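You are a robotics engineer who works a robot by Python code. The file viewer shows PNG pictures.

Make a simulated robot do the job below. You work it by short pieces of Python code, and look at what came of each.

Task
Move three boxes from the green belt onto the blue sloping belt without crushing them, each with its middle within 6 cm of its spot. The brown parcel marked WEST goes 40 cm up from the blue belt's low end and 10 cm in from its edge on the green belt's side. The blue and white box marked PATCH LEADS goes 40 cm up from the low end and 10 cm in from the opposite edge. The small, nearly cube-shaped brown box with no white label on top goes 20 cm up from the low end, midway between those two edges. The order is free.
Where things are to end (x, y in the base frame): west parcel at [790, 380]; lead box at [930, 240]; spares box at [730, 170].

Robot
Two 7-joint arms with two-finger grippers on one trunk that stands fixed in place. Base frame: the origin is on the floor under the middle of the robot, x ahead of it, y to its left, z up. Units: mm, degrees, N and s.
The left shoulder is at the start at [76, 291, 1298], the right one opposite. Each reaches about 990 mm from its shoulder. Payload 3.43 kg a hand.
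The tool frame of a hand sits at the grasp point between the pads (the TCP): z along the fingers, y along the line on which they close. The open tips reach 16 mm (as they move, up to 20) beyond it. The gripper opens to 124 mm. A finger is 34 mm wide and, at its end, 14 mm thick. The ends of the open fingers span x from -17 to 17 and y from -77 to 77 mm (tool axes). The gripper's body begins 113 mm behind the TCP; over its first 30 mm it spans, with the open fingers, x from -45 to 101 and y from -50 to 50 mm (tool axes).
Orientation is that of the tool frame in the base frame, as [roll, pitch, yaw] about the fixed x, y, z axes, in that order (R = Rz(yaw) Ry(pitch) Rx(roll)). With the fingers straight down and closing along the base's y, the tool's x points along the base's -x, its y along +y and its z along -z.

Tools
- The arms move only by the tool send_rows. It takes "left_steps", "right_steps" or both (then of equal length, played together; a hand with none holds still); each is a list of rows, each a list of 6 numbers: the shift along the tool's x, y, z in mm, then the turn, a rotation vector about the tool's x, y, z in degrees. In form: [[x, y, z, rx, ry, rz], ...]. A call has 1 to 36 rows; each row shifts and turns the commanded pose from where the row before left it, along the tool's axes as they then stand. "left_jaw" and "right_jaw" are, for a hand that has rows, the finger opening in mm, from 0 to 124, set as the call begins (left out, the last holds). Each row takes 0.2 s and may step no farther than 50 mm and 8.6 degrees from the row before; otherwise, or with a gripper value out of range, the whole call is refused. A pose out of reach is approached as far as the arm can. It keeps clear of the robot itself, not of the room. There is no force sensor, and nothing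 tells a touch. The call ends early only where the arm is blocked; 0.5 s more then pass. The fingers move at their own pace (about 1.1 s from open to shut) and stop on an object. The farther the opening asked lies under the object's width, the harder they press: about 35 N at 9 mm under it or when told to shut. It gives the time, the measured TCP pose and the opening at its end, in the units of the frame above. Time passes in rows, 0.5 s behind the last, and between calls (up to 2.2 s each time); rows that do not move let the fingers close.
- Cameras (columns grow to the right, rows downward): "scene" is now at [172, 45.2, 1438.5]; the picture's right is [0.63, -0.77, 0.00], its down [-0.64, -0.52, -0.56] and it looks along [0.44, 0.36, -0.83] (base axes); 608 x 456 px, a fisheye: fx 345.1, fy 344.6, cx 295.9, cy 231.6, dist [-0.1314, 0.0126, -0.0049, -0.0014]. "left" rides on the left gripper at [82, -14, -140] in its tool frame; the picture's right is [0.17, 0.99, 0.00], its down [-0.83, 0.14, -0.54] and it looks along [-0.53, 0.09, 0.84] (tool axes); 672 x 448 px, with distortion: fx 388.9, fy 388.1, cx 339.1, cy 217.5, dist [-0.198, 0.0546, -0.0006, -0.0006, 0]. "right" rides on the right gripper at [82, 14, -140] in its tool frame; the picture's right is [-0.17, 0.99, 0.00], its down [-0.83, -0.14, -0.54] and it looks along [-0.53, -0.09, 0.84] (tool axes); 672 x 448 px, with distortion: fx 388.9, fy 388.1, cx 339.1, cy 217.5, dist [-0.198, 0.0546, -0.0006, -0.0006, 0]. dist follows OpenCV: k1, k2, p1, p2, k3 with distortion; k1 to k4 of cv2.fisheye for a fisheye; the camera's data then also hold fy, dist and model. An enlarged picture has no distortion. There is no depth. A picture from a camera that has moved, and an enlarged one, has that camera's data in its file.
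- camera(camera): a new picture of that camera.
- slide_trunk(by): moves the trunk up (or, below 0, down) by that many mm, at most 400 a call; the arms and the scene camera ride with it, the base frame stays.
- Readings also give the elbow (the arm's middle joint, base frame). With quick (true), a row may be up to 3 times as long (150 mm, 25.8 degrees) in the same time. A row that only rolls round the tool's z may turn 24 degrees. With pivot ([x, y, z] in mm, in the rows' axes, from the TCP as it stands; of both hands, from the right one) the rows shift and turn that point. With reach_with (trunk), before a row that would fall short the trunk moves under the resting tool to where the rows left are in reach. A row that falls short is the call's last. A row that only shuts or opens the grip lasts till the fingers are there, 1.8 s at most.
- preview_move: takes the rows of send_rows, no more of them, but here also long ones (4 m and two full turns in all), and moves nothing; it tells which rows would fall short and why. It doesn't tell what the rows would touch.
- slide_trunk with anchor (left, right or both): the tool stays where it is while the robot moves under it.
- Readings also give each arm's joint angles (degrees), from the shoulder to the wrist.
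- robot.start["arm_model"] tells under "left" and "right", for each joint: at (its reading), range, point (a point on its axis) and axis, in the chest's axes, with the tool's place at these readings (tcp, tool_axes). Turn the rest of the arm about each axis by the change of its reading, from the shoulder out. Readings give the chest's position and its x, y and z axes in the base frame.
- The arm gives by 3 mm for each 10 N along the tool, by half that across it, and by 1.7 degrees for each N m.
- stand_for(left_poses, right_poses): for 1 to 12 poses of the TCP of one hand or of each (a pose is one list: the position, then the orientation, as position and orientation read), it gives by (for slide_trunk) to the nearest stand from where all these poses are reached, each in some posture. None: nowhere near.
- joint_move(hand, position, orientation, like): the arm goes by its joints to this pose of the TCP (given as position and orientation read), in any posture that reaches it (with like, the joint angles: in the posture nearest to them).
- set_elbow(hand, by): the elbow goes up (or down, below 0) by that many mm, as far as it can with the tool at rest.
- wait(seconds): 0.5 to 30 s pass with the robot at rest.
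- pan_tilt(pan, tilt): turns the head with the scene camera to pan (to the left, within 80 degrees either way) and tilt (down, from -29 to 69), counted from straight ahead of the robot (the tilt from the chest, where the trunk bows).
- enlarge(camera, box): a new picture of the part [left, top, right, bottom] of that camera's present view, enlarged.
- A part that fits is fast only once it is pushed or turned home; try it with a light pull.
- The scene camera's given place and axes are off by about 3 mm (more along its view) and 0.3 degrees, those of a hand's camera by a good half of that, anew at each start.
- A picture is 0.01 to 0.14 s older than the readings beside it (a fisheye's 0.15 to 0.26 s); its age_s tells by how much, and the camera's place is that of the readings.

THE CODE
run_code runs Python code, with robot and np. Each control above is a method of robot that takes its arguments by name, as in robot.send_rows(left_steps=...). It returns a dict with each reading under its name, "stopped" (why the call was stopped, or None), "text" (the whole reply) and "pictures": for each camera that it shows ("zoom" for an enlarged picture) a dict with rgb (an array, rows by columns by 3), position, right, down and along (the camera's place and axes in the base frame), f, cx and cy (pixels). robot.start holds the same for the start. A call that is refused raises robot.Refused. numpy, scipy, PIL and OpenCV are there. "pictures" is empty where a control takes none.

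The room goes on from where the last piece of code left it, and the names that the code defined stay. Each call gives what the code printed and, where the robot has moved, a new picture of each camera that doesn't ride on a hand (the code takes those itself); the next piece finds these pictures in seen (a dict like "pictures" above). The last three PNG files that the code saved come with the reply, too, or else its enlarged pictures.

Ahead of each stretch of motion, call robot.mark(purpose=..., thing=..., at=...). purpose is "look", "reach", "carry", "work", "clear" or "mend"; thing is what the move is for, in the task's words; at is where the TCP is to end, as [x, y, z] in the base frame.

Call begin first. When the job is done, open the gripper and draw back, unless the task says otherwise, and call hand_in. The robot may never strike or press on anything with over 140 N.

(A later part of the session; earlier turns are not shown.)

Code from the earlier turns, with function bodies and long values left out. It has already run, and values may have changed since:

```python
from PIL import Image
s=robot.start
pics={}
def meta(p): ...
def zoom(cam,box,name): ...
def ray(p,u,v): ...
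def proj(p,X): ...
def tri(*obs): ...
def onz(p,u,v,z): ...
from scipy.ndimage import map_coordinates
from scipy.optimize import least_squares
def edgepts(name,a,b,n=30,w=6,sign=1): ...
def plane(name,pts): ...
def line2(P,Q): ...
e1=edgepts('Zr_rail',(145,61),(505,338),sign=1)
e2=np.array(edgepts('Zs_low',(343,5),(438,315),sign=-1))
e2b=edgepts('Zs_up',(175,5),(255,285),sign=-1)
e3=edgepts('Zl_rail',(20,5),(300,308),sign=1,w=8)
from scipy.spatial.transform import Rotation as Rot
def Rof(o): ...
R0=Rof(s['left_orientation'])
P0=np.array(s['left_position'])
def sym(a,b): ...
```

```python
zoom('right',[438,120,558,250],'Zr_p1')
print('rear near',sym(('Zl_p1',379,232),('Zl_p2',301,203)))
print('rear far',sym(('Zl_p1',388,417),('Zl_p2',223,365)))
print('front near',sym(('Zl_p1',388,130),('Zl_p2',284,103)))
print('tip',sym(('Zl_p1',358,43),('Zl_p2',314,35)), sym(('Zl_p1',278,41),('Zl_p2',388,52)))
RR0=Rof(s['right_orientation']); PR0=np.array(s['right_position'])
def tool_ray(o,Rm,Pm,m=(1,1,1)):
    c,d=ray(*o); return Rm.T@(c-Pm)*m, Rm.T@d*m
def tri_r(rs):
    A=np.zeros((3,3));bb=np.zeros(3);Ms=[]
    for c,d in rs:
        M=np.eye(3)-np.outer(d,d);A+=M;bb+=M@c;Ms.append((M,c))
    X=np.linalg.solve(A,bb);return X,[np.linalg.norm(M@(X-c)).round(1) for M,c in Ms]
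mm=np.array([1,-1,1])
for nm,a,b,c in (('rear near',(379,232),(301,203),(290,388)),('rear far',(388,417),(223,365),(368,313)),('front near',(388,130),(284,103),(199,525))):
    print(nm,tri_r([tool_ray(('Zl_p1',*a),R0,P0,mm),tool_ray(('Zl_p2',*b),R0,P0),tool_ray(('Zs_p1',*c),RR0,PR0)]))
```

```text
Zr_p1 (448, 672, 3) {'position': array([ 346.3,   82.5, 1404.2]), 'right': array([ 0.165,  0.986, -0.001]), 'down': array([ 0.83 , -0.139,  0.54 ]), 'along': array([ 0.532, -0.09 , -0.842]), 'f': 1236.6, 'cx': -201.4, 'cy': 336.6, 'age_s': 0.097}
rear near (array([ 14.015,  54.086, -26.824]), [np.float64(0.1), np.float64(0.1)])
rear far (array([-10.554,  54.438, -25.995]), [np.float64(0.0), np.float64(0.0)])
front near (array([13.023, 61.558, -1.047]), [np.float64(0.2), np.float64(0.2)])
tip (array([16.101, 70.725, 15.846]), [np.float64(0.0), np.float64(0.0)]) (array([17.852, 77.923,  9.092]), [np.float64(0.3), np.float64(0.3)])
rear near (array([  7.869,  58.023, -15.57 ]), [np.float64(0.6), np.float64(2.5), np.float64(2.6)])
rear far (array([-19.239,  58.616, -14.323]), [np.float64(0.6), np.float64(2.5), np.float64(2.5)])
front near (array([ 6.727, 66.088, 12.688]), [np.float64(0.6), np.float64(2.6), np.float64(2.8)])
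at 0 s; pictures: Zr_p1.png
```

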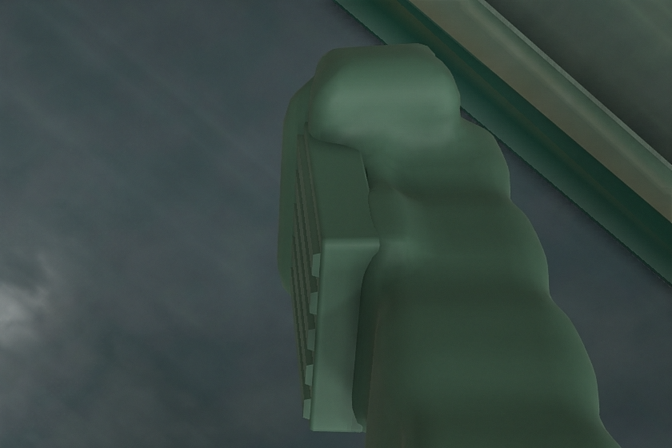

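```python
from scipy.spatial.transform import Slerp
from scipy.interpolate import CubicSpline, PchipInterpolator
def Rdown(phi):
    a=np.radians(phi); y=np.array([np.cos(a),np.sin(a),0]); z=np.array([0,0,-1.]); return np.stack([np.cross(y,z),y,z],1)
HEAD=45.; SL=15.
def Rslope(sl=None,head=None):
    sl=SL if sl is None else sl; h=np.radians(HEAD if head is None else head)
    return Rot.from_rotvec(np.radians(sl)*np.array([np.sin(h),-np.cos(h),0])).as_matrix()
def eul(R): return Rot.from_matrix(R).as_euler('xyz',degrees=True)
def rows_from(poses):
    out=[]
    for (p0,Ra),(p1,Rb) in zip(poses[:-1],poses[1:]):
        out.append([*map(float,Ra.T@(np.array(p1)-np.array(p0))),*map(float,Rot.from_matrix(Ra.T@Rb).as_rotvec(degrees=True))])
    return out
print(Rslope()@np.array([0,0,1.]))
cur=(P0.copy(),R0.copy())
Rs=Rslope()
plan=[cur,(np.array([482,571,920.]),Rdown(62)),(np.array([482,571,818.]),Rdown(62)),(np.array([500,560,980.]),Rdown(62)),(np.array([905,215,1040.]),Rs@Rdown(45)),(np.array([925,235,930.]),Rs@Rdown(45)),(np.array([905,215,1040.]),Rs@Rdown(45)),
 (np.array([644,715,1000.]),Rdown(45)),(np.array([644,715,843.]),Rdown(45)),(np.array([644,715,1000.]),Rdown(45)),(np.array([770,360,1050.]),Rs@Rdown(45)),(np.array([785,375,955.]),Rs@Rdown(45)),(np.array([770,360,1050.]),Rs@Rdown(45)),
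 (np.array([400,763,1000.]),Rdown(-14)),(np.array([400,763,866.]),Rdown(-14)),(np.array([400,763,1000.]),Rdown(-14)),(np.array([710,150,1020.]),Rs@Rdown(-45)),(np.array([725,165,925.]),Rs@Rdown(-45))]
for a,b in ((0,7),(0,13)):
    try:
        r=robot.preview_move(left_steps=rows_from(plan[a:b])); print(r['text'])
    except robot.Refused as e: print('refused',e)
try:
    r=robot.preview_move(left_steps=rows_from([cur]+plan[13:])); print(r['text'])
except robot.Refused as e: print('refused',e)
print(robot.stand_for(left_poses=[[*map(float,p),*map(float,eul(R))] for p,R in [plan[i] for i in (2,4,5,8,11,14,17)]])['text'])
```

```text
[-0.183 -0.183  0.966]
left hand would fall short: row 4, 5, 6 (row 4: joint 2, 5 at its end (1 is at the shoulder); short by 281.0 mm and 12.0 degrees; no clear posture reaches the last pose from here; it does with the tool turned by [1.0, -29.0, -5.0] degrees about the base axes; with reach_with the robot looks for a place from which the rows are in reach)
left hand would fall short: row 4, 5, 6, 7, 8, 10, 11, 12 (row 4: joint 2, 5 at its end (1 is at the shoulder); short by 281.0 mm and 12.0 degrees; another posture of the arm reaches the last pose; with reach_with the robot looks for a place from which the rows are in reach)
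left hand would fall short: row 4, 5 (row 4: joint 2, 5 at its end (1 is at the shoulder); short by 186.0 mm and 9.0 degrees; another posture of the arm reaches the last pose; with reach_with the robot looks for a place from which the rows are in reach)
by: None
at 0 s; pictures: scene
```

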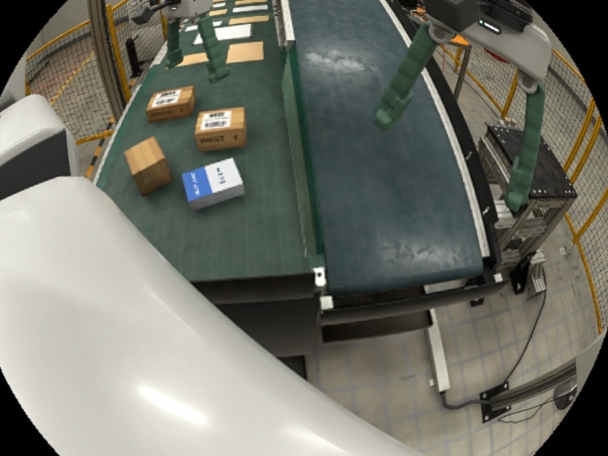

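```python
AM=s['arm_model']
def fk(q,side='left',allp=False):
    m=AM[side]; T=np.eye(4); pts=[]
    for i in range(7):
        ax=np.array(m['axis'][i]); ax=ax/np.linalg.norm(ax); pt=np.array(m['point'][i])
        pts.append(T[:3,:3]@pt+T[:3,3])
        Ri=Rot.from_rotvec(ax*np.radians(q[i]-m['at'][i])).as_matrix()
        Ti=np.eye(4);Ti[:3,:3]=Ri;Ti[:3,3]=pt-Ri@pt; T=T@Ti
    p=T[:3,:3]@np.array(m['tcp'])+T[:3,3]; Rr=T[:3,:3]@np.array(m['tool_axes']).T
    return (p,Rr,pts) if allp else (p,Rr)
CH=(np.array(s['chest position']),np.array(s['chest axes']).T)
p,Rr=fk(s['left_joint angles']); print(CH[0]+CH[1]@p, CH[1]@Rr)
print([np.round(x) for x in fk([0]*7,allp=True)[2]],fk([0]*7))
def sf(p,R,side='left'):
    r=robot.stand_for(**{side+'_poses':[[*map(float,p),*map(float,eul(R))]]}); return r.get('by')
for i in (2,4,5,8,11,14,17): print(i,plan[i][0],sf(*plan[i]),sf(*plan[i],'right'))
def Ry(a): return Rot.from_euler('y',a,degrees=True).as_matrix()
for phi in (45,60,75,90):
  for lean in (0,10,20,30,40):
    R=Rs@Rdown(phi)@Ry(-lean); print(phi,lean,R[:,2],sf([922,232,930],R),sf([922,232,930],R,'right'))
```

```text
[ 470.524  523.978 1183.917] [[-1.    -0.002  0.   ]
 [-0.002  1.     0.   ]
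 [-0.     0.    -1.   ]]
[array([ 20., 216.,   0.]), array([ 20., 291.,   0.]), array([  20.,  291., -115.]), array([  52.,  291., -385.]), array([  20.,  291., -660.]), array([  20.,  291., -740.]), array([  20.,  291., -795.])] (array([  20.085,  290.883, -985.044]), array([[-1., -0., -0.],
       [-0.,  1., -0.],
       [ 0., -0., -1.]]))
2 [482. 571. 818.] 0.0 None
4 [ 905.  215. 1040.] None None
5 [925. 235. 930.] None None
8 [644. 715. 843.] -300.0 None
11 [785. 375. 955.] -200.0 None
14 [400. 763. 866.] -100.0 None
17 [725. 165. 925.] -200.0 None
45 0 [ 0.183  0.183 -0.966] None None
45 10 [ 0.303  0.057 -0.951] None None
45 20 [ 0.414 -0.07  -0.908] -300.0 None
45 30 [ 0.512 -0.195 -0.837] -300.0 None
45 40 [ 0.595 -0.314 -0.74 ] -300.0 None
60 0 [ 0.183  0.183 -0.966] None None
60 10 [ 0.33   0.092 -0.94 ] None None
60 20 [ 0.466 -0.001 -0.885] -300.0 None
60 30 [ 0.588 -0.095 -0.803] -300.0 None
60 40 [ 0.693 -0.185 -0.697] -300.0 None
75 0 [ 0.183  0.183 -0.966] None None
75 10 [ 0.346  0.133 -0.929] None None
75 20 [ 0.498  0.079 -0.863] -300.0 None
75 30 [ 0.635  0.023 -0.772] -300.0 None
75 40 [ 0.753 -0.034 -0.657] -300.0 None
90 0 [ 0.183  0.183 -0.966] None None
90 10 [ 0.351  0.177 -0.919] None None
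90 20 [ 0.508  0.166 -0.845] -300.0 None
90 30 [ 0.65   0.15  -0.745] -300.0 None
90 40 [ 0.772  0.129 -0.622] -300.0 None
at 0 s; pictures: scene
```

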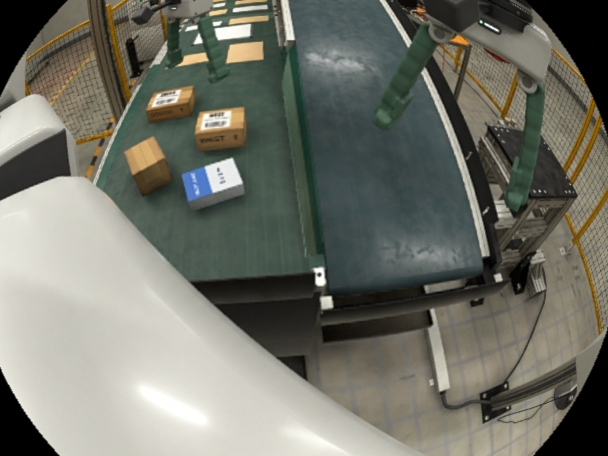

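```python
import time
def Rpoint(el):
    return Rdown(90)@Ry(-(90+el))
print(Rpoint(0)[:,2])
t0=time.time()
for z in (1400,1300,1200,1100,1000,900,850):
    lo,hi=900,1400; by=None
    for it in range(7):
        m=(lo+hi)/2; b=sf([m,291,z],Rpoint(0))
        if b is None: hi=m
        else: lo=m; by=b
    print(z,lo,by,round(time.time()-t0))
```

```text
[ 1. -0. -0.]
code16:9: UserWarning: Gimbal lock detected. Setting third angle to zero since it is not possible to uniquely determine all angles.
  m=(lo+hi)/2; b=sf([m,291,z],Rpoint(0))
1400 1017.1875 0.0 1
1300 1032.8125 -100.0 3
1200 1060.15625 -300.0 4
1100 1087.5 -400.0 5
1000 1110.9375 -400.0 6
900 1118.75 -400.0 8
850 1118.75 -400.0 9
at 0 s; pictures: scene
```

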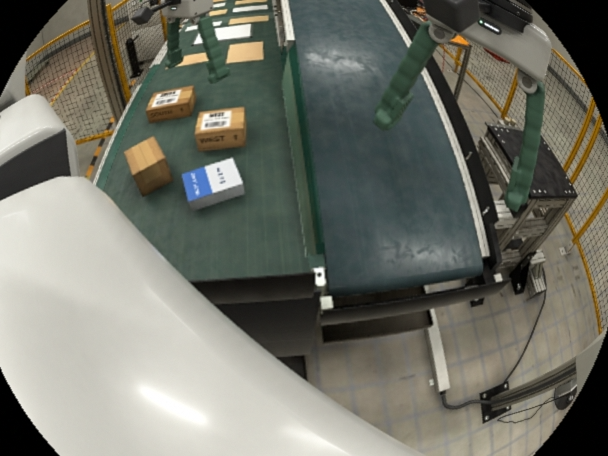

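```python
def show(r):
    for k in ('stopped','time','left_position','left_orientation','left_width','left_joint angles','left_elbow','right_position','right_orientation','right_elbow','chest position','chest axes','trunk travel left (down, up)'):
        if k in r: print(k,r[k])
robot.mark(purpose='reach',thing='blue and white box marked PATCH LEADS',at=[469,525,895])
r=robot.slide_trunk(by=-150); show(r)
ok = r['stopped'] is None and np.linalg.norm(np.array(r['right_position'])-[429,70,1115])<15 and np.linalg.norm(np.array(r['left_position'])-[469,525,1034])<15
print('straight',ok)
pics['L1']=robot.camera(camera='left')['pictures']['left']; Image.fromarray(pics['L1']['rgb']).save('l.png')
pics['R1']=robot.camera(camera='right')['pictures']['right']; Image.fromarray(pics['R1']['rgb']).save('r.png')
```

```text
stopped None
time 2.4
left_position [470.3, 522.9, 1036.7]
left_orientation [179.9, 0.0, 179.9]
left_width 124.0
left_joint angles [21.6, 127.8, 18.1, 110.1, -76.4, 34.2, 125.1]
left_elbow [188.0, 588.3, 1380.9]
right_position [427.6, 69.7, 1114.2]
right_orientation [-180.0, -0.3, -180.0]
right_elbow [374.2, -215.5, 1416.7]
chest position [85.1, -0.7, 1163.9]
chest axes [[0.8145, 0.0002, -0.5802], [-0.0001, 1.0, 0.0002], [0.5802, -0.0002, 0.8145]]
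trunk travel left (down, up) [-304.0, 287.0]
straight True
at 2 s; pictures: scene, l.png, r.png
```

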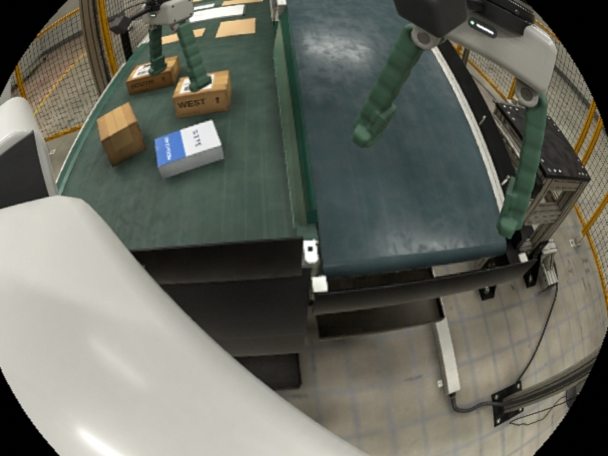

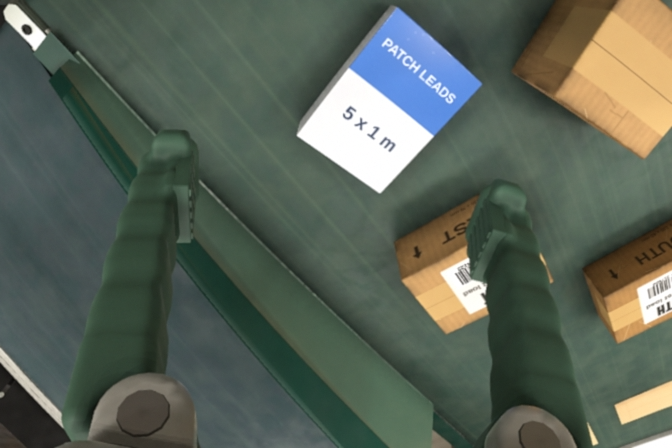

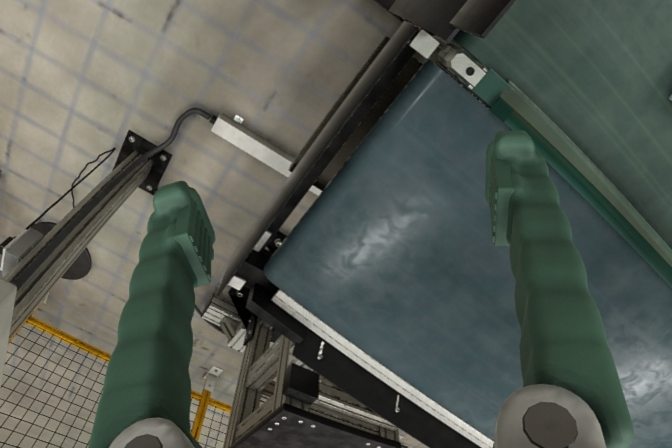

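```python
print(r['right_joint angles'])
pics['scene1']=seen['scene']
zoom('left',[280,0,500,200],'Zl1_lead')
zoom('right',[230,260,450,430],'Zr1_rail')
zoom('scene',[410,50,530,260],'Zs1_rail')
```

```text
[169.8, -6.5, -90.2, 89.8, -83.7, 44.2, -171.2]
Zl1_lead (448, 672, 3) {'position': array([ 388.8,  509.5, 1174.8]), 'right': array([-0.165,  0.986,  0.002]), 'down': array([0.831, 0.138, 0.539]), 'along': array([ 0.531,  0.091, -0.843]), 'f': 777.8, 'cx': 220.5, 'cy': 483.1, 'age_s': 0.077}
Zr1_rail (448, 672, 3) {'position': array([ 345.2,   83. , 1255.4]), 'right': array([ 0.165,  0.986, -0.003]), 'down': array([ 0.832, -0.137,  0.537]), 'along': array([ 0.53 , -0.091, -0.843]), 'f': 923.8, 'cx': 333.1, 'cy': -101.6, 'age_s': 0.093}
Zs1_rail (608, 608, 3) {'position': array([ 211. ,   44.8, 1286.9]), 'right': array([ 0.633, -0.774,  0.   ]), 'down': array([-0.64 , -0.523, -0.562]), 'along': array([ 0.435,  0.356, -0.827]), 'f': 600.3, 'cx': -150.7, 'cy': 542.6, 'age_s': 0.199}
at 2 s; pictures: Zl1_lead.png, Zr1_rail.png, Zs1_rail.png
```

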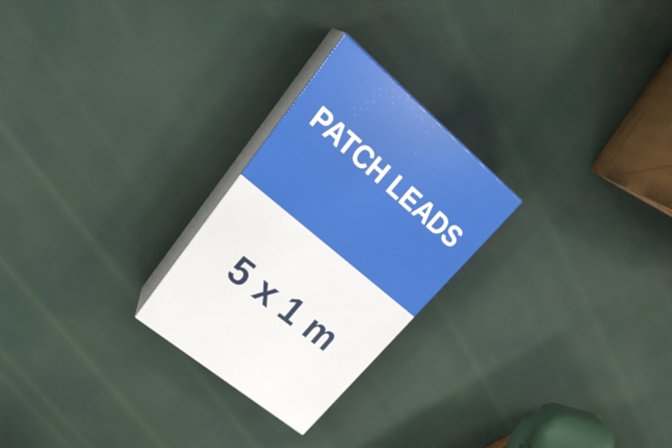

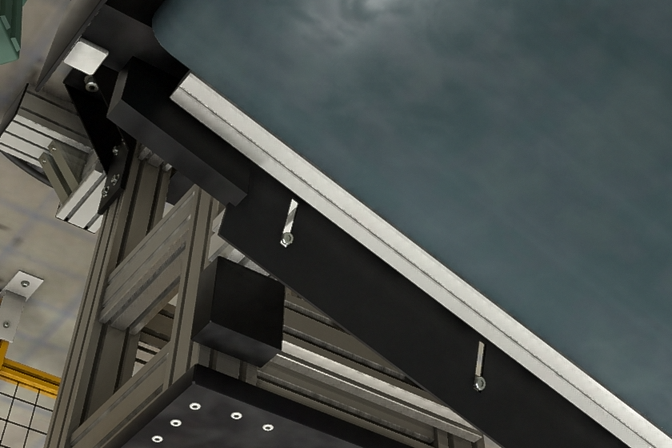

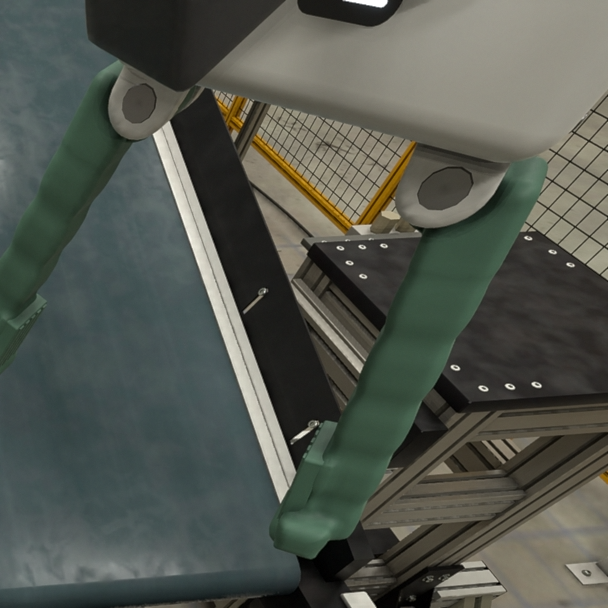

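```python
zoom('scene',[85,50,245,185],'Zs1_boxes')
zoom('left',[500,0,672,170],'Zl1_cube')
zoom('left',[380,180,570,340],'Zl1_west')
```

```text
Zs1_boxes (608, 608, 3) {'position': array([ 211. ,   44.8, 1286.9]), 'right': array([ 0.633, -0.774,  0.   ]), 'down': array([-0.64 , -0.523, -0.562]), 'along': array([ 0.435,  0.356, -0.827]), 'f': 760.7, 'cx': 722.0, 'cy': 667.5, 'age_s': 0.199}
Zl1_cube (448, 672, 3) {'position': array([ 388.8,  509.5, 1174.8]), 'right': array([-0.165,  0.986,  0.002]), 'down': array([0.831, 0.138, 0.539]), 'along': array([ 0.531,  0.091, -0.843]), 'f': 811.7, 'cx': -219.9, 'cy': 551.1, 'age_s': 0.077}
Zl1_west (448, 672, 3) {'position': array([ 388.8,  509.5, 1174.8]), 'right': array([-0.165,  0.986,  0.002]), 'down': array([0.831, 0.138, 0.539]), 'along': array([ 0.531,  0.091, -0.843]), 'f': 989.4, 'cx': -40.7, 'cy': 102.9, 'age_s': 0.077}
at 2 s; pictures: Zs1_boxes.png, Zl1_cube.png, Zl1_west.png
```

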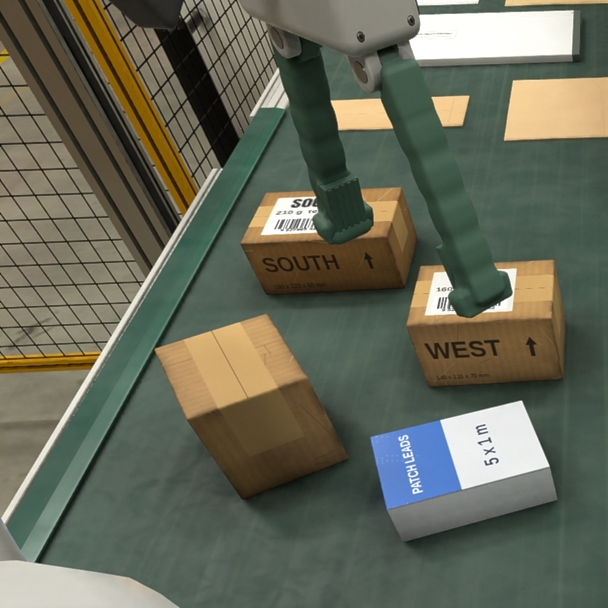

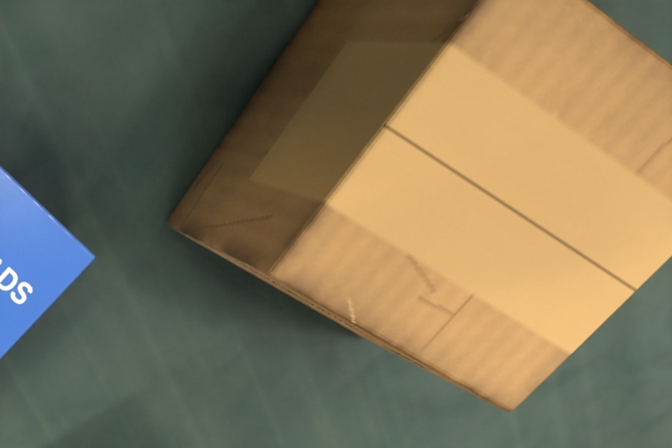

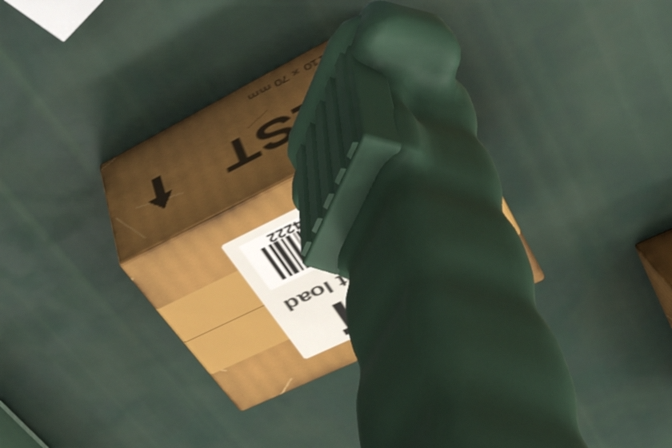

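```python
OBS={
'ld_a':[('Zs_lead',108,259),('Zl_lead',518,177),('Zl1_lead',522,201),('Zs1_boxes',371,436)],
'ld_b':[('Zs_lead',457,163),('Zl_lead',312,418),('Zl1_lead',302,434.5),('Zs1_boxes',521.5,401)],
'ld_c':[('Zs_lead',529,334),('Zl_lead',147,292),('Zl1_lead',135,316),('Zs1_boxes',549,467)],
'ld_d':[('Zs_lead',163,441),('Zl_lead',344,14),('Zl1_lead',345,32),('Zs1_boxes',387,508)],
'ld_d0':[('Zs_lead',193,507),('Zl1_lead',333,28),('Zs1_boxes',403,540)],
'ld_c0':[('Zs_lead',542,402),('Zs1_boxes',556,499),('Zl1_lead',141,290)],
'cu_a':[('Zs_cube',148,237),('Zl_cube',577,129),('Zs1_boxes',155,348)],
'cu_b':[('Zs_cube',352,159),('Zl_cube',384,370),('Zl1_cube',514,410),('Zs1_boxes',266,314)],
'cu_c':[('Zs_cube',445,297),('Zl_cube',157,243),('Zl1_cube',270,275),('Zs1_boxes',309,379)],
'cu_d':[('Zs_cube',228,388),('Zs1_boxes',188,421)],
'cu_c0':[('Zs_cube',504,433),('Zl_cube',88,209),('Zl1_cube',167,223),('Zs1_boxes',347,459)],
'cu_d0':[('Zs_cube',312,517),('Zs1_boxes',246,499)],
'cu_m1':[('Zs_cube',251,197),('Zl_cube',475,257),('Zl1_cube',637,290)],
'cu_m2':[('Zs_cube',337,342),('Zl_cube',238,109),('Zl1_cube',385,125)],
'we_a':[('Zs_west',151,363),('Zl_west',424,106),('Zs1_boxes',407,324)],
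'we_b':[('Zs_west',494,343),('Zl_west',157,262),('Zl1_west',120,263),('Zs1_boxes',555,315)],
'we_c':[('Zs_west',491,182),('Zl_west',267,406),('Zl1_west',242,410),('Zs1_boxes',554,260)],
'we_d':[('Zs_west',171,199),('Zl1_west',544,280),('Zs1_boxes',419,266)],
'we_a0':[('Zs_west',192,490),('Zl_west',382,53),('Zs1_boxes',429,386)],
'we_b0':[('Zs_west',513,469),('Zl_west',145,197),('Zl1_west',101,166),('Zs1_boxes',563,378)],
'bolt1':[('Zl_rail',48,150),('Zs_rail',305,248),('Zr_rail2',346,269),('Zr1_rail',287,239),('Zs1_rail',313,425)],
'bolt2':[('Zl_rail',212,318),('Zs_rail',239,49),('Zr_rail2',541,418),('Zr1_rail',479,384),('Zs1_rail',263,292)],
'hole':[('Zs_wall0',296,324),('Zl_wall0',201,72),('Zr_low',447,93),('R1',470,71),('L1',26.5,29.5),('scene1',310.5,249)],
'rail0':[('Zs_rail',276,425),('Zr_rail2',250,100),('Zr1_rail',189,72)],
'rail1':[('Zs_rail',313,420),('Zr_rail2',229,129),('Zr1_rail',170,97)],
'rc1':[('Zs_wall',207,349),('Zl_wall',277,355)],
'rc2':[('Zs_wall',245,348),('Zl_wall',237,367)],
'rc3':[('Zs_wall',207,430),('Zl_wall',272,267)],
'w1':[('Zs_wall0',331,195),('Zl_wall0',264,211)],
'w2':[('Zs_wall0',277,203),('Zl_wall0',298,181)],
}
def camof(n):
    n=n[1:] if n[0]=='Z' else n
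    return n[0].lower()
def viewof(n): return camof(n)+str(tuple(np.round(pics[n]['position']).astype(int)))
def adj(n,par):
    p=dict(pics[n]); B=np.stack([p['right'],p['down'],p['along']],1)
    a=par[camof(n)]+par.get(viewof(n),np.zeros(6))
    B2=B@Rot.from_rotvec(a[3:],degrees=True).as_matrix()
    p['position']=np.array(p['position'])+B@a[:3]; p['right'],p['down'],p['along']=B2.T; return p
SIG={'s':np.array([2,2,4,.2,.2,.2]),'l':np.array([1.2,1.2,2.2,.12,.12,.12]),'r':np.array([1.2,1.2,2.2,.12,.12,.12])}
VS=np.array([.5,.5,.5,.07,.07,.07])
def bundle(OBS,extra=None):
    names=sorted({o[0] for v in OBS.values() for o in v}); views=sorted({viewof(n) for n in names}); keys=list(OBS)
    X0=np.array([tri(*OBS[k])[0] for k in keys]); blocks=['s','l','r']+views
    def unpack(x):
        par={b:x[6*i:6*i+6] for i,b in enumerate(blocks)}; return par,dict(zip(keys,x[6*len(blocks):].reshape(-1,3)))
    def res(x):
        par,X=unpack(x); A={n:adj(n,par) for n in names}; out=[]
        for k in keys:
            for n,u,v in OBS[k]: out+=list((proj(A[n],X[k])[0]-[u,v])/(1.2 if n[0]=='Z' else .7))
        for b in blocks: out+=list(par[b]/(SIG[b] if b in SIG else VS))
        for grp in (['ld_a','ld_b','ld_c','ld_d'],['cu_a','cu_b','cu_c','cu_d','cu_m1','cu_m2'],['we_a','we_b','we_c','we_d'],['ld_d0','ld_c0','cu_c0','cu_d0','we_a0','we_b0']):
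            z=np.array([X[g][2] for g in grp]); out+=list((z-z.mean())/.7)
        return np.array(out)
    sol=least_squares(res,np.concatenate([np.zeros(6*len(blocks)),X0.ravel()]),loss='soft_l1',x_scale='jac')
    par,X=unpack(sol.x); print('rms',np.sqrt(np.mean(sol.fun**2)),'max',np.abs(sol.fun).max())
    return par,X
par,X=bundle(OBS)
for k in par: print(k,par[k])
for k in X: print(k,X[k].round(1))
def boxinfo(ks):
    Q=np.array([X[k] for k in ks]); e=np.roll(Q,-1,0)-Q
    print(ks[0],'centre',Q.mean(0).round(1),'sides',np.linalg.norm(e,axis=1).round(1),'dirs',np.degrees(np.arctan2(e[:,1],e[:,0])).round(1))
for b in ('ld','cu','we'): boxinfo([b+'_'+c for c in 'abcd'])
```

```text
rms 0.5131732717752088 max 2.8190435608919513
s [-1.035 -2.643 -3.441  0.162  0.009 -0.322]
l [-0.167 -0.481 -0.139  0.014  0.004  0.014]
r [-0.193  0.122  2.072  0.038 -0.059  0.029]
l(np.int64(388), np.int64(511), np.int64(1324)) [-0.23  -0.036 -0.044 -0.004 -0.003  0.023]
l(np.int64(389), np.int64(510), np.int64(1175)) [ 0.194 -0.042  0.037  0.009  0.005 -0.018]
r(np.int64(345), np.int64(83), np.int64(1255)) [ 0.019  0.096  0.053 -0.012 -0.001  0.011]
r(np.int64(346), np.int64(82), np.int64(1404)) [-0.052 -0.074  0.025  0.026 -0.017 -0.001]
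s(np.int64(172), np.int64(45), np.int64(1438)) [-0.093 -0.044 -0.139  0.041 -0.019  0.009]
s(np.int64(211), np.int64(45), np.int64(1287)) [ 0.034 -0.056  0.095 -0.021  0.02  -0.033]
ld_a [441.4 646.1 840.4]
ld_b [564.4 580.4 840.4]
ld_c [517.2 493.  840.5]
ld_d [394.7 558.1 840.9]
ld_d0 [395.2 558.6 801.3]
ld_c0 [517.6 493.  801.5]
cu_a [366.1 828.2 889.2]
cu_b [460.8 802.4 889.2]
cu_c [429.7 688.3 888.7]
cu_d [333.3 713.7 889. ]
cu_c0 [429.1 687.8 801. ]
cu_d0 [335.3 713.9 801.2]
cu_m1 [413.4 815.6 889.3]
cu_m2 [380.9 700.9 889.2]
we_a [548.1 718.2 869.4]
we_b [646.8 620.  869.1]
we_c [723.5 697.6 869.4]
we_d [625.8 795.7 869.6]
we_a0 [548.7 718.7 801.2]
we_b0 [647.1 620.8 801.3]
bolt1 [855.8 -36.2 856.6]
bolt2 [969.1  76.9 901.2]
hole [454.8 214.2 808.8]
rail0 [748.7 -83.1 801.1]
rail1 [ 770.4 -102.2  799.7]
rc1 [ 972.1  741.8 1008.8]
rc2 [ 988.9  724.5 1008.3]
rc3 [982.8 752.5 953.3]
w1 [501.1 234.2 816.1]
w2 [487.7 248.2 812.9]
ld_a centre [479.5 569.4 840.5] sides [139.4  99.4 138.7  99.6] dirs [ -28.1 -118.4  152.    62. ]
cu_a centre [397.5 758.2 889. ] sides [ 98.2 118.3  99.7 119.2] dirs [ -15.2 -105.2  165.2   74. ]
we_a centre [636.1 707.9 869.4] sides [139.2 109.1 138.4 109.8] dirs [ -44.9   45.3  134.9 -135.1]
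at 2 s; pictures: none, as the robot has not moved
```

```python
def A_(n): return adj(n,par)
from scipy.ndimage import gaussian_filter
def st2xyz(s_,t_,dz=0,k=0.2796):
    return np.stack([(s_+t_)/2**.5,(s_-t_)/2**.5,801+k*(s_-470.6)+dz],-1)
def ortho(n,S,T,dz):
    P=st2xyz(S,T,dz).reshape(-1,3); uv=proj(A_(n),P); g=pics[n]['rgb'].astype(float)
    ok=(uv[:,0]>1)&(uv[:,0]<g.shape[1]-2)&(uv[:,1]>1)&(uv[:,1]<g.shape[0]-2)
    im=np.stack([map_coordinates(g[...,c],[uv[:,1],uv[:,0]],order=1) for c in range(3)],-1); im[~ok]=0
    return im.reshape(*S.shape,3)
T,S=np.meshgrid(np.arange(150,640,1.5),np.arange(1100,400,-1.5))
ims=[ortho(n,S,T,0) for n in ('scene0','scene1','L0','L1','R0','R1')]
im=np.vstack([np.hstack(ims[:3]),np.hstack(ims[3:])])
Image.fromarray(np.clip((im-40)*2.6,0,255).astype(np.uint8)).save('o.png')
pics_adj={n:A_(n) for n in ('Zr_rail','Zs_low','Zs_up','Zl_rail')}
Pr=plane(pics_adj['Zr_rail'],e1);Ps=plane(pics_adj['Zs_low'],e2);Psb=plane(pics_adj['Zs_up'],e2b);Pl=plane(pics_adj['Zl_rail'],e3)
for a,b in ((Pl,Ps),(Pl,Psb),(Pl,Pr)):
    Xl,d,ang=line2(a,b); s_=(Xl[0]+Xl[1])/2**.5; print('t',(Xl[0]-Xl[1])/2**.5,'dz',Xl[2]-801-.2796*(s_-470.6),'slope',np.degrees(np.arcsin(d[2])),'head',np.degrees(np.arctan2(d[1],d[0])), 'z at 827', Xl[2]+(827-s_)*d[2]/np.hypot(*d[:2]))
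```

```text
t 588.9345202761574 dz -1.763447705501985 slope 15.920913049684863 head 45.14498676813113 z at 827 900.5049384272359
t 587.5717205776956 dz -0.8001822397475067 slope 15.902241003181214 head 45.11642699305833 z at 827 901.3686587180589
t 589.5984560377065 dz -2.2327176131606414 slope 15.945511514794111 head 45.18262816297199 z at 827 900.1678537724038
at 2 s; pictures: o.png
```

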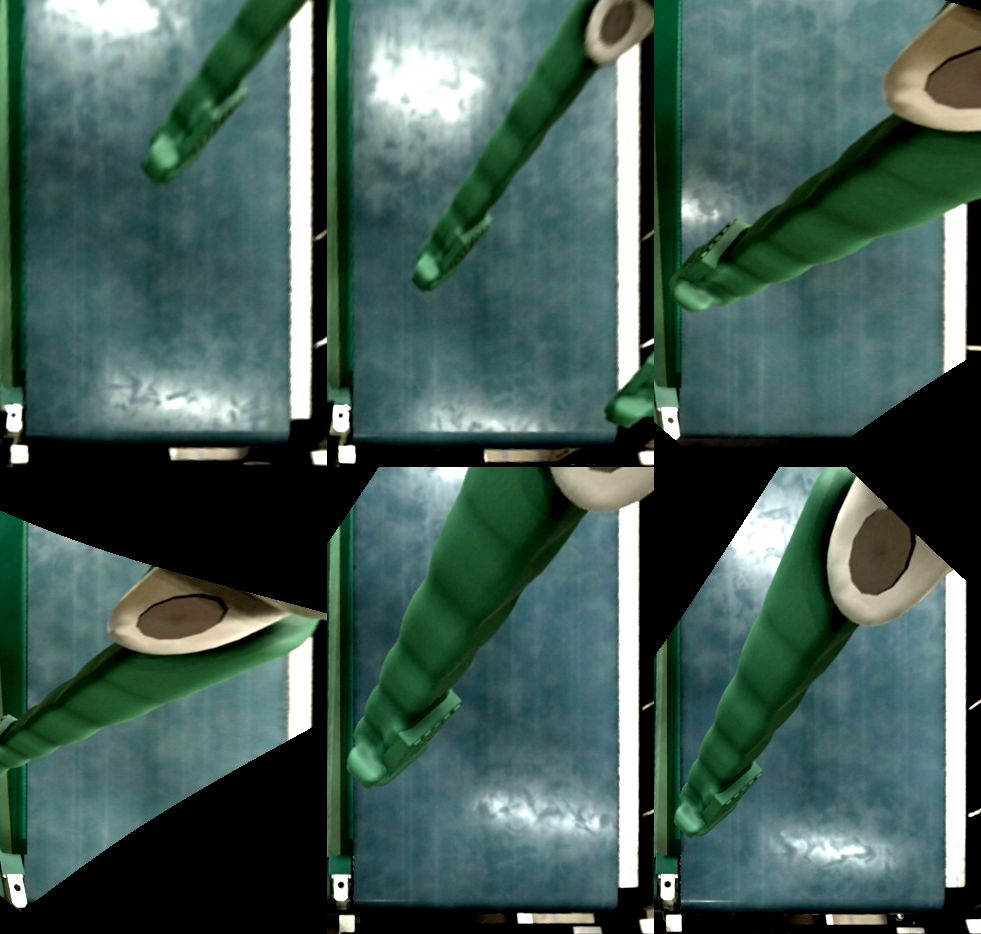

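```python
def hp(n,S,T,dz):
    im=ortho(n,S,T,dz)[...,1]; im=gaussian_filter(im,(6,0.6)); return im-gaussian_filter(im,(0.01,5))
def sweep(a,b,sr,tr):
    T,S=np.meshgrid(np.arange(*tr,1.5),np.arange(*sr,1.5)); dzs=np.arange(-20,20.1,1); c=[]
    for dz in dzs:
        x=hp(a,S,T,dz)[:,5:-5].ravel();y=hp(b,S,T,dz)[:,5:-5].ravel(); c.append(np.corrcoef(x,y)[0,1])
    i=np.argmax(c); print(a,b,sr,tr,'dz',dzs[i],'ncc',round(c[i],2))
sweep('L0','scene0',(520,630),(220,500))
sweep('L0','scene1',(520,630),(220,500))
sweep('L0','R0',(500,590),(260,400))
sweep('L1','scene0',(520,620),(220,400))
sweep('L1','scene1',(600,720),(380,560))
sweep('L1','R1',(600,720),(380,560))
sweep('L1','R0',(640,740),(400,560))
sweep('L0','R0',(620,730),(420,570))
sweep('L0','scene0',(960,1030),(380,500))
```

```text
L0 scene0 (520, 630) (220, 500) dz 0.0 ncc 0.5
L0 scene1 (520, 630) (220, 500) dz -3.0 ncc 0.88
L0 R0 (500, 590) (260, 400) dz -4.0 ncc 0.77
L1 scene0 (520, 620) (220, 400) dz -4.0 ncc 0.24
L1 scene1 (600, 720) (380, 560) dz -4.0 ncc 0.45
L1 R1 (600, 720) (380, 560) dz -5.0 ncc 0.47
L1 R0 (640, 740) (400, 560) dz -4.0 ncc 0.42
L0 R0 (620, 730) (420, 570) dz -4.0 ncc 0.67
L0 scene0 (960, 1030) (380, 500) dz 0.0 ncc 0.48
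at 2 s; pictures: none, as the robot has not moved
```

```python
r=robot.slide_trunk(by=-150); show(r); print(r['right_joint angles'])
pics['L2']=robot.camera(camera='left')['pictures']['left']; Image.fromarray(pics['L2']['rgb']).save('l.png')
pics['R2']=robot.camera(camera='right')['pictures']['right']; Image.fromarray(pics['R2']['rgb']).save('r.png')
```

```text
stopped None
time 4.8
left_position [470.0, 524.5, 886.6]
left_orientation [-180.0, -0.1, 179.9]
left_width 124.0
left_joint angles [37.6, 124.6, 15.1, 116.4, -80.4, 34.2, 125.7]
left_elbow [190.1, 602.1, 1217.6]
right_position [457.9, 68.9, 917.7]
right_orientation [179.7, -6.8, -179.8]
right_elbow [445.9, -218.6, 1222.4]
chest position [126.5, -0.5, 1009.2]
chest axes [[0.7321, 0.0001, -0.6812], [0.0, 1.0, 0.0001], [0.6812, 0.0, 0.7321]]
trunk travel left (down, up) [-154.0, 437.0]
[169.7, -6.1, -89.3, 90.9, -83.7, 43.1, -170.2]
at 5 s; pictures: scene, l.png, r.png
```

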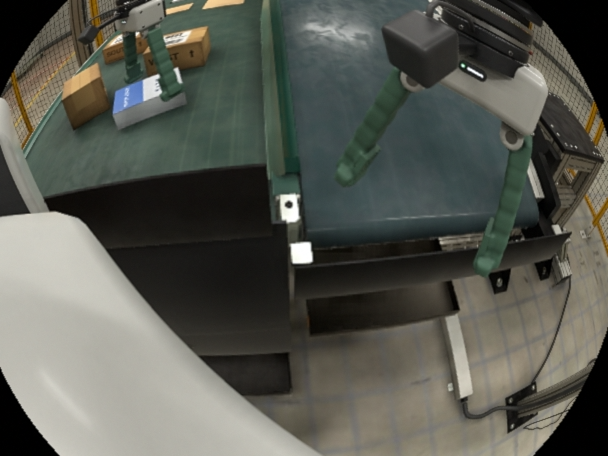

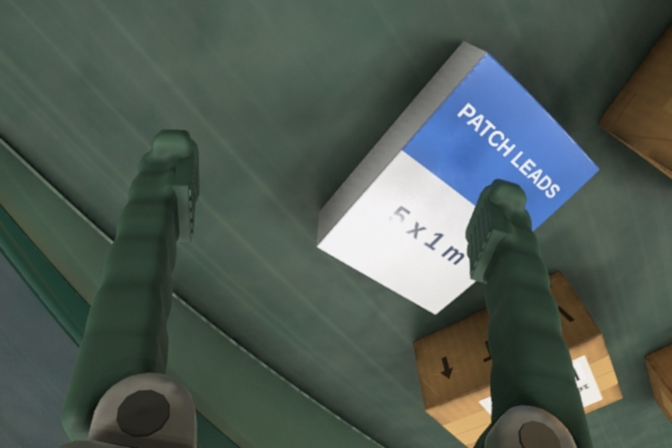

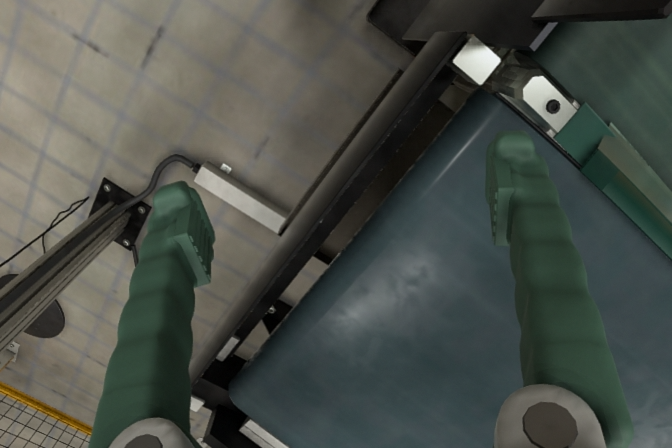

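```python
pics['scene2']=seen['scene']
zoom('left',[300,20,620,330],'Zl2_lead')
for k in ('ld_a','ld_b','ld_c','ld_d','ld_d0','ld_c0','cu_c0','we_b0','we_a0'): print(k,proj(A_('Zl2_lead'),X[k]))
SL=16.; Rs=Rslope(); NB=Rs@np.array([0,0,1.])
def beltz(x,y): return 843.6+0.2867*((x+y)/2**.5-636)
def getcur(r): return (np.array(r['left_position'],float),Rof(r['left_orientation']))
cur=getcur(r)
def densify(ws,step=60,ang=10):
    out=[ws[0]]
    for (p0,Ra),(p1,Rb) in zip(ws[:-1],ws[1:]):
        n=int(max(1,np.ceil(np.linalg.norm(p1-p0)/step),np.ceil(np.degrees(Rot.from_matrix(Ra.T@Rb).magnitude())/ang)))
        sl=Slerp([0,1],Rot.from_matrix([Ra,Rb]))
        for i in range(1,n+1): out.append((p0+(p1-p0)*i/n,sl(i/n).as_matrix()))
    return out
def prev(ws,**k):
    d=densify(ws,**k)
    try: t=robot.preview_move(left_steps=rows_from(d))['text']
    except robot.Refused as e: t='refused '+str(e)
    return len(d)-1,t
def place_pose(boxc,boxR,tcp,Rt,xy,H,phi):
    # box frame: Rdown(phi) orientation, centre at half height
    Rb=Rs@Rdown(phi); 
    foot=np.array([xy[0],xy[1],0.])-NB*H/2; foot[2]=beltz(foot[0],foot[1]); c=foot+NB*H/2
    D=Rb@boxR.T; return c+D@(tcp-boxc), D@Rt
ldc=np.array([479.5,569.4,820.5]); ldR=Rdown(62)
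for phi in (45,62):
  for lean in (10,15,20,25,30):
    Rt=ldR@Ry(-lean); tcp=ldc+[0,0,11]-ldR[:,0]*10
    pp,Rp=place_pose(ldc,ldR,tcp,Rt,(930,240),40,phi)
    ws=[cur,(tcp+[0,0,45],Rt),(tcp,Rt),(tcp+[0,0,110],Rt),(np.array([700,400,990.]),Rp),(pp+NB*50,Rp),(pp,Rp),(pp+NB*50,Rp)]
    print(phi,lean,pp.round(),prev(ws))
```

```text
Zl2_lead (448, 672, 3) {'position': array([ 388.6,  511.9, 1023.5]), 'right': array([-0.166,  0.986,  0.002]), 'down': array([0.832, 0.139, 0.537]), 'along': array([ 0.529,  0.091, -0.844]), 'f': 481.8, 'cx': 156.4, 'cy': 288.2, 'age_s': 0.074}
ld_a [[461.57  201.004]]
ld_b [[229.025 398.343]]
ld_c [[ 68.856 302.805]]
ld_d [[288.508  31.688]]
ld_d0 [[266.492  24.707]]
ld_c0 [[ 79.895 261.764]]
cu_c0 [[512.514 157.945]]
we_b0 [[249.189 448.885]]
we_a0 [[449.533 359.502]]
45 10 [935. 231. 930.] (18, 'left hand would fall short: row 12, 13, 14, 15, 16, 17, 18 (row 12: joint 2, 5 at its end (1 is at the shoulder); short by 17.0 mm and 0.0 degrees; another posture of the arm reaches the last pose; with reach_with the robot looks for a place from which the rows are in reach)')
45 15 [935. 231. 930.] (19, 'left hand would fall short: row 14, 15, 16, 17, 18, 19 (row 14: joint 2, 5 at its end (1 is at the shoulder); short by 31.0 mm and 1.0 degrees; another posture of the arm reaches the last pose; with reach_with the robot looks for a place from which the rows are in reach)')
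45 20 [935. 231. 930.] (19, 'left hand would fall short: row 15, 16, 17, 18, 19 (row 15: joint 2, 5 at its end (1 is at the shoulder); short by 53.0 mm and 0.0 degrees; another posture of the arm reaches the last pose; with reach_with the robot looks for a place from which the rows are in reach)')
45 25 [935. 231. 930.] (19, 'left hand would fall short: row 15, 16, 17, 18, 19 (row 15: joint 2, 5 at its end (1 is at the shoulder); short by 21.0 mm and 0.0 degrees; another posture of the arm reaches the last pose; with reach_with the robot looks for a place from which the rows are in reach)')
45 30 [935. 231. 930.] (20, 'left hand would fall short: row 17, 18, 19, 20 (row 17: joint 2 at its end (1 is at the shoulder); short by 52.0 mm and 0.0 degrees; another posture of the arm reaches the last pose; with reach_with the robot looks for a place from which the rows are in reach)')
62 10 [937. 233. 931.] (18, 'left hand would fall short: row 12, 13, 14, 15, 16, 17, 18 (row 12: joint 2, 5 at its end (1 is at the shoulder); short by 12.0 mm and 1.0 degrees; another posture of the arm reaches the last pose; with reach_with the robot looks for a place from which the rows are in reach)')
62 15 [937. 233. 931.] (19, 'left hand would fall short: row 14, 15, 16, 17, 18, 19 (row 14: joint 2, 5 at its end (1 is at the shoulder); short by 31.0 mm and 0.0 degrees; another posture of the arm reaches the last pose; with reach_with the robot looks for a place from which the rows are in reach)')
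62 20 [937. 233. 931.] (19, 'left hand would fall short: row 15, 16, 17, 18, 19 (row 15: joint 2, 5 at its end (1 is at the shoulder); short by 49.0 mm and 0.0 degrees; another posture of the arm reaches the last pose; with reach_with the robot looks for a place from which the rows are in reach)')
62 25 [937. 233. 931.] (19, 'left hand would fall short: row 15, 16, 17, 18, 19 (row 15: joint 2, 5 at its end (1 is at the shoulder); short by 18.0 mm and 0.0 degrees; another posture of the arm reaches the last pose; with reach_with the robot looks for a place from which the rows are in reach)')
62 30 [937. 233. 931.] (20, 'left hand would fall short: row 17, 18, 19, 20 (row 17: joint 2 at its end (1 is at the shoulder); short by 48.0 mm and 0.0 degrees; another posture of the arm reaches the last pose; with reach_with the robot looks for a place from which the rows are in reach)')
at 5 s; pictures: scene, Zl2_lead.png
```

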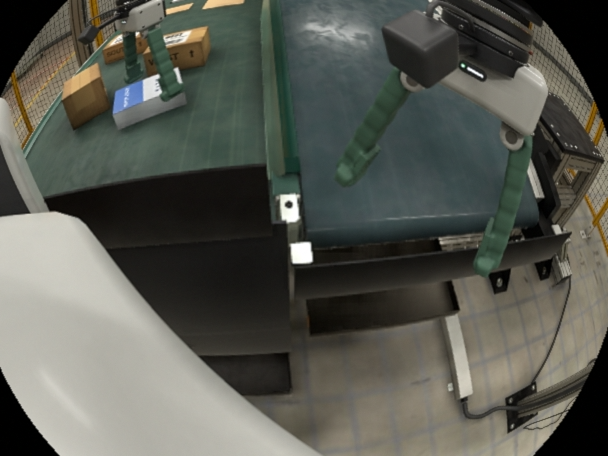

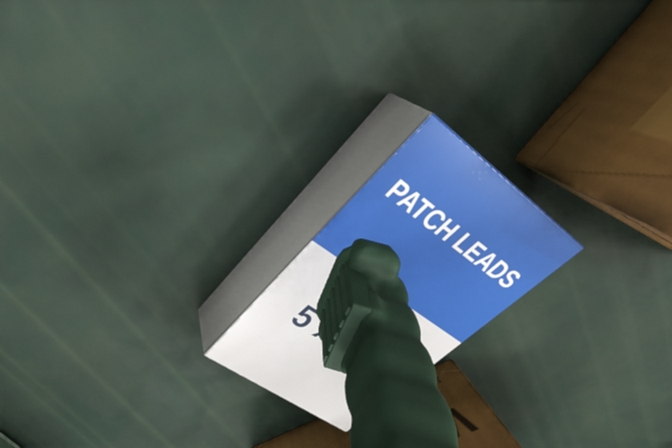

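```python
zoom('scene',[100,50,200,140],'Zs2_lead')
zoom('scene',[50,10,220,140],'Zs2_boxes')
for k,uv in (('ld_a',(583,248)),('ld_c',(203,355)),('ld_d',(430,113))): print(k,onz(A_('Zl2_lead'),*uv,840.5),X[k])
print(onz(A_('L2'),436,314,840.5),X['ld_b'])
print(onz(A_('Zl2_lead'),389,93,801),onz(A_('Zl2_lead'),197,311,801))
for k in X:
    if k[:2] in('cu','we'): print(k,proj(A_('Zs2_boxes'),X[k]))
```

```text
Zs2_lead (608, 608, 3) {'position': array([ 263.5,   45.2, 1121.6]), 'right': array([ 0.633, -0.774, -0.   ]), 'down': array([-0.64 , -0.524, -0.562]), 'along': array([ 0.435,  0.356, -0.827]), 'f': 1128.4, 'cx': 945.1, 'cy': 904.0, 'age_s': 0.196}
Zs2_boxes (608, 608, 3) {'position': array([ 263.5,   45.2, 1121.6]), 'right': array([ 0.633, -0.774, -0.   ]), 'down': array([-0.64 , -0.524, -0.562]), 'along': array([ 0.435,  0.356, -0.827]), 'f': 318.1, 'cx': 682.0, 'cy': 682.0, 'age_s': 0.196}
ld_a [452.723 708.074 840.5  ] [441.448 646.093 840.361]
ld_c [537.558 560.444 840.5  ] [517.205 493.016 840.493]
ld_d [411.48  617.453 840.5  ] [394.706 558.099 840.877]
[569.628 609.046 840.5  ] [564.442 580.437 840.361]
[411.623 618.772 801.   ] [538.841 560.654 801.   ]
cu_a [[352.539 471.435]]
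cu_b [[417.988 456.879]]
cu_c [[432.982 483.686]]
cu_d [[359.707 502.168]]
cu_c0 [[464.245 536.702]]
cu_d0 [[404.208 555.188]]
cu_m1 [[386.127 463.854]]
cu_m2 [[397.059 492.527]]
we_a [[495.685 466.436]]
we_b [[573.666 463.587]]
we_c [[578.479 439.937]]
we_d [[508.472 442.118]]
we_a0 [[512.259 504.744]]
we_b0 [[582.867 501.467]]
at 5 s; pictures: Zs2_lead.png, Zs2_boxes.png
```

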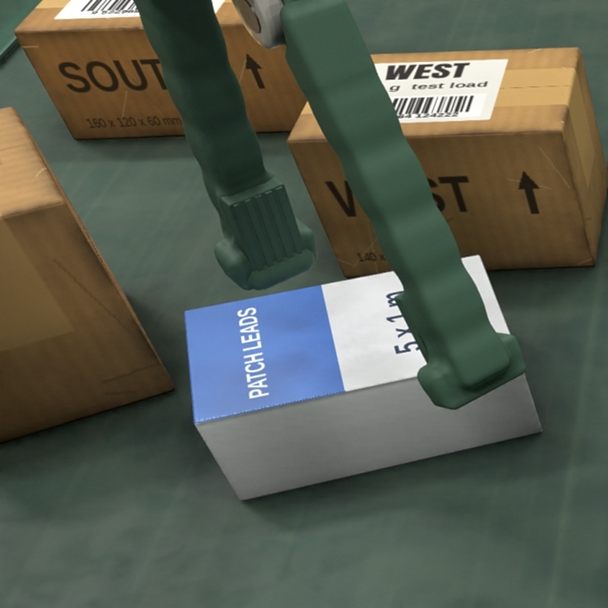

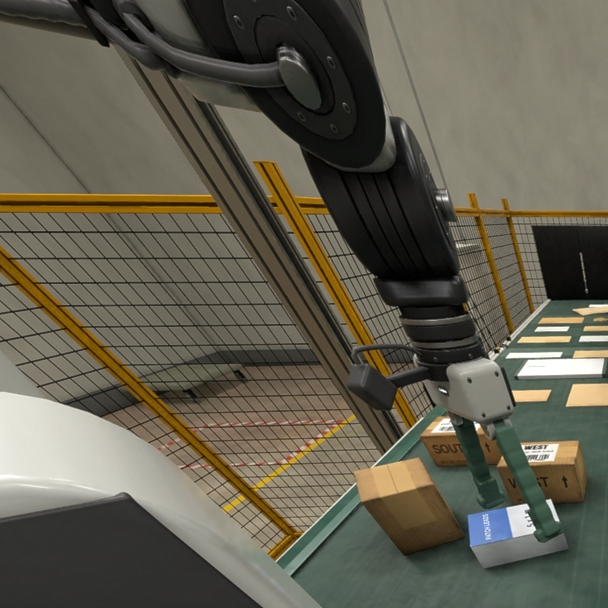

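```python
rr=robot.camera(camera='left'); print(rr['text'][:200]); pics['L2b']=rr['pictures']['left']; Image.fromarray(pics['L2b']['rgb']).save('l.png')
zoom('left',[300,20,620,330],'Zl2b_lead')
print(np.abs(pics['Zl2b_lead']['rgb'].astype(float)-pics['Zl2_lead']['rgb']).mean())
for k,a,b in (('ld_a',(583,248),(184,311)),('ld_d',(430,113),(194,425)),('ld_d0',(389,93),(241,500)),('ld_c0',(197,311),(543,431))):
    print(k,tri((A_('Zl2_lead'),*a),(A_('Zs2_lead'),*b)))
print('ld_b',onz(A_('Zs2_lead'),479,255,840.5), 'L2 c',onz(A_('L2'),317,245,840.5))
```

```text
taken
Zl2b_lead (448, 672, 3) {'position': array([ 388.6,  511.9, 1023.5]), 'right': array([-0.166,  0.986,  0.002]), 'down': array([0.832, 0.139, 0.537]), 'along': array([ 0.529,  0.091, -0.844]), 'f': 481.8, 'cx': 156.4, 'cy': 288.2, 'age_s': 0.074}
0.8166730885062359
ld_a (array([468.205, 747.709, 803.204]), [2.3, 2.3])
ld_d (array([415.489, 635.634, 809.076]), [0.0, 0.0])
ld_d0 (array([415.652, 634.738, 767.554]), [0.5, 0.5])
ld_c0 (array([557.867, 568.147, 766.469]), [3.6, 3.6])
ld_b [569.579 602.284 840.5  ] L2 c [523.73 520.54 840.5 ]
at 5 s; pictures: l.png, Zl2b_lead.png
```

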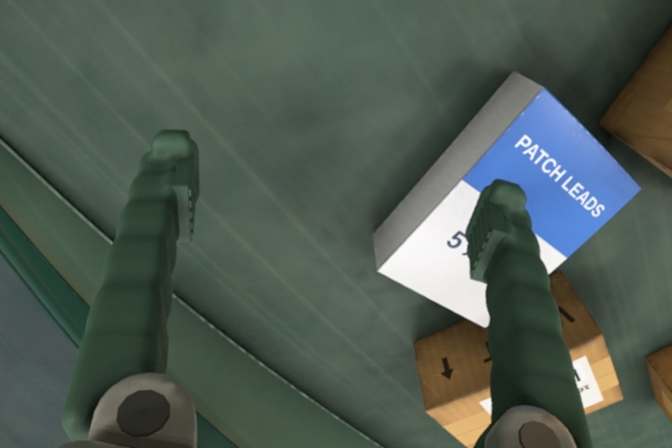

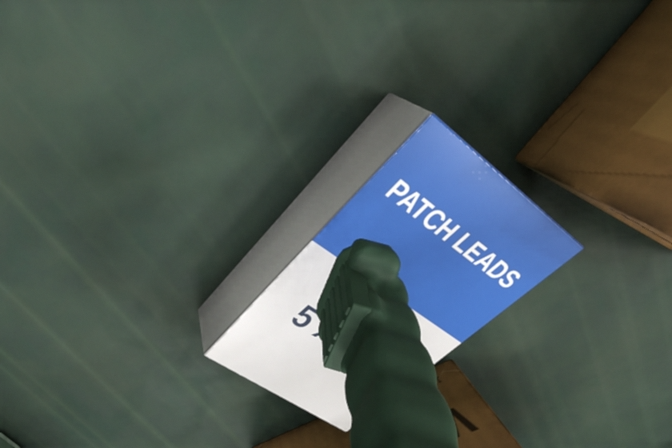

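```python
r=robot.wait(seconds=0.5); show(r)
pics['scene3']=robot.camera(camera='scene')['pictures']['scene']
pics['L3']=robot.camera(camera='left')['pictures']['left']; Image.fromarray(pics['L3']['rgb']).save('l.png')
zoom('left',[350,50,660,340],'Zl3_lead')
zoom('scene',[100,30,215,130],'Zs3_lead')
```

```text
stopped None
time 5.5
left_position [469.7, 523.4, 884.5]
left_orientation [-179.9, -0.2, -179.9]
left_width 124.0
left_joint angles [37.5, 124.6, 15.2, 116.4, -80.3, 34.2, 125.7]
left_elbow [193.1, 601.4, 1216.5]
right_position [459.9, 69.7, 916.4]
right_orientation [179.7, -6.8, -179.8]
right_elbow [445.9, -218.6, 1222.4]
chest position [126.9, 0.2, 1009.5]
chest axes [[0.7316, 0.0, -0.6817], [0.0, 1.0, 0.0], [0.6817, 0.0, 0.7316]]
trunk travel left (down, up) [-154.0, 437.0]
Zl3_lead (448, 672, 3) {'position': array([ 388.6,  511.7, 1023.5]), 'right': array([-0.166,  0.986,  0.002]), 'down': array([0.832, 0.139, 0.537]), 'along': array([ 0.529,  0.09 , -0.844]), 'f': 504.9, 'cx': 117.2, 'cy': 259.4, 'age_s': 0.084}
Zs3_lead (608, 608, 3) {'position': array([ 263.3,   45.1, 1121.6]), 'right': array([ 0.633, -0.774, -0.   ]), 'down': array([-0.64 , -0.523, -0.562]), 'along': array([ 0.435,  0.356, -0.827]), 'f': 945.7, 'cx': 845.7, 'cy': 889.2, 'age_s': 0.206}
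at 5 s; pictures: scene, l.png, Zl3_lead.png, Zs3_lead.png
```

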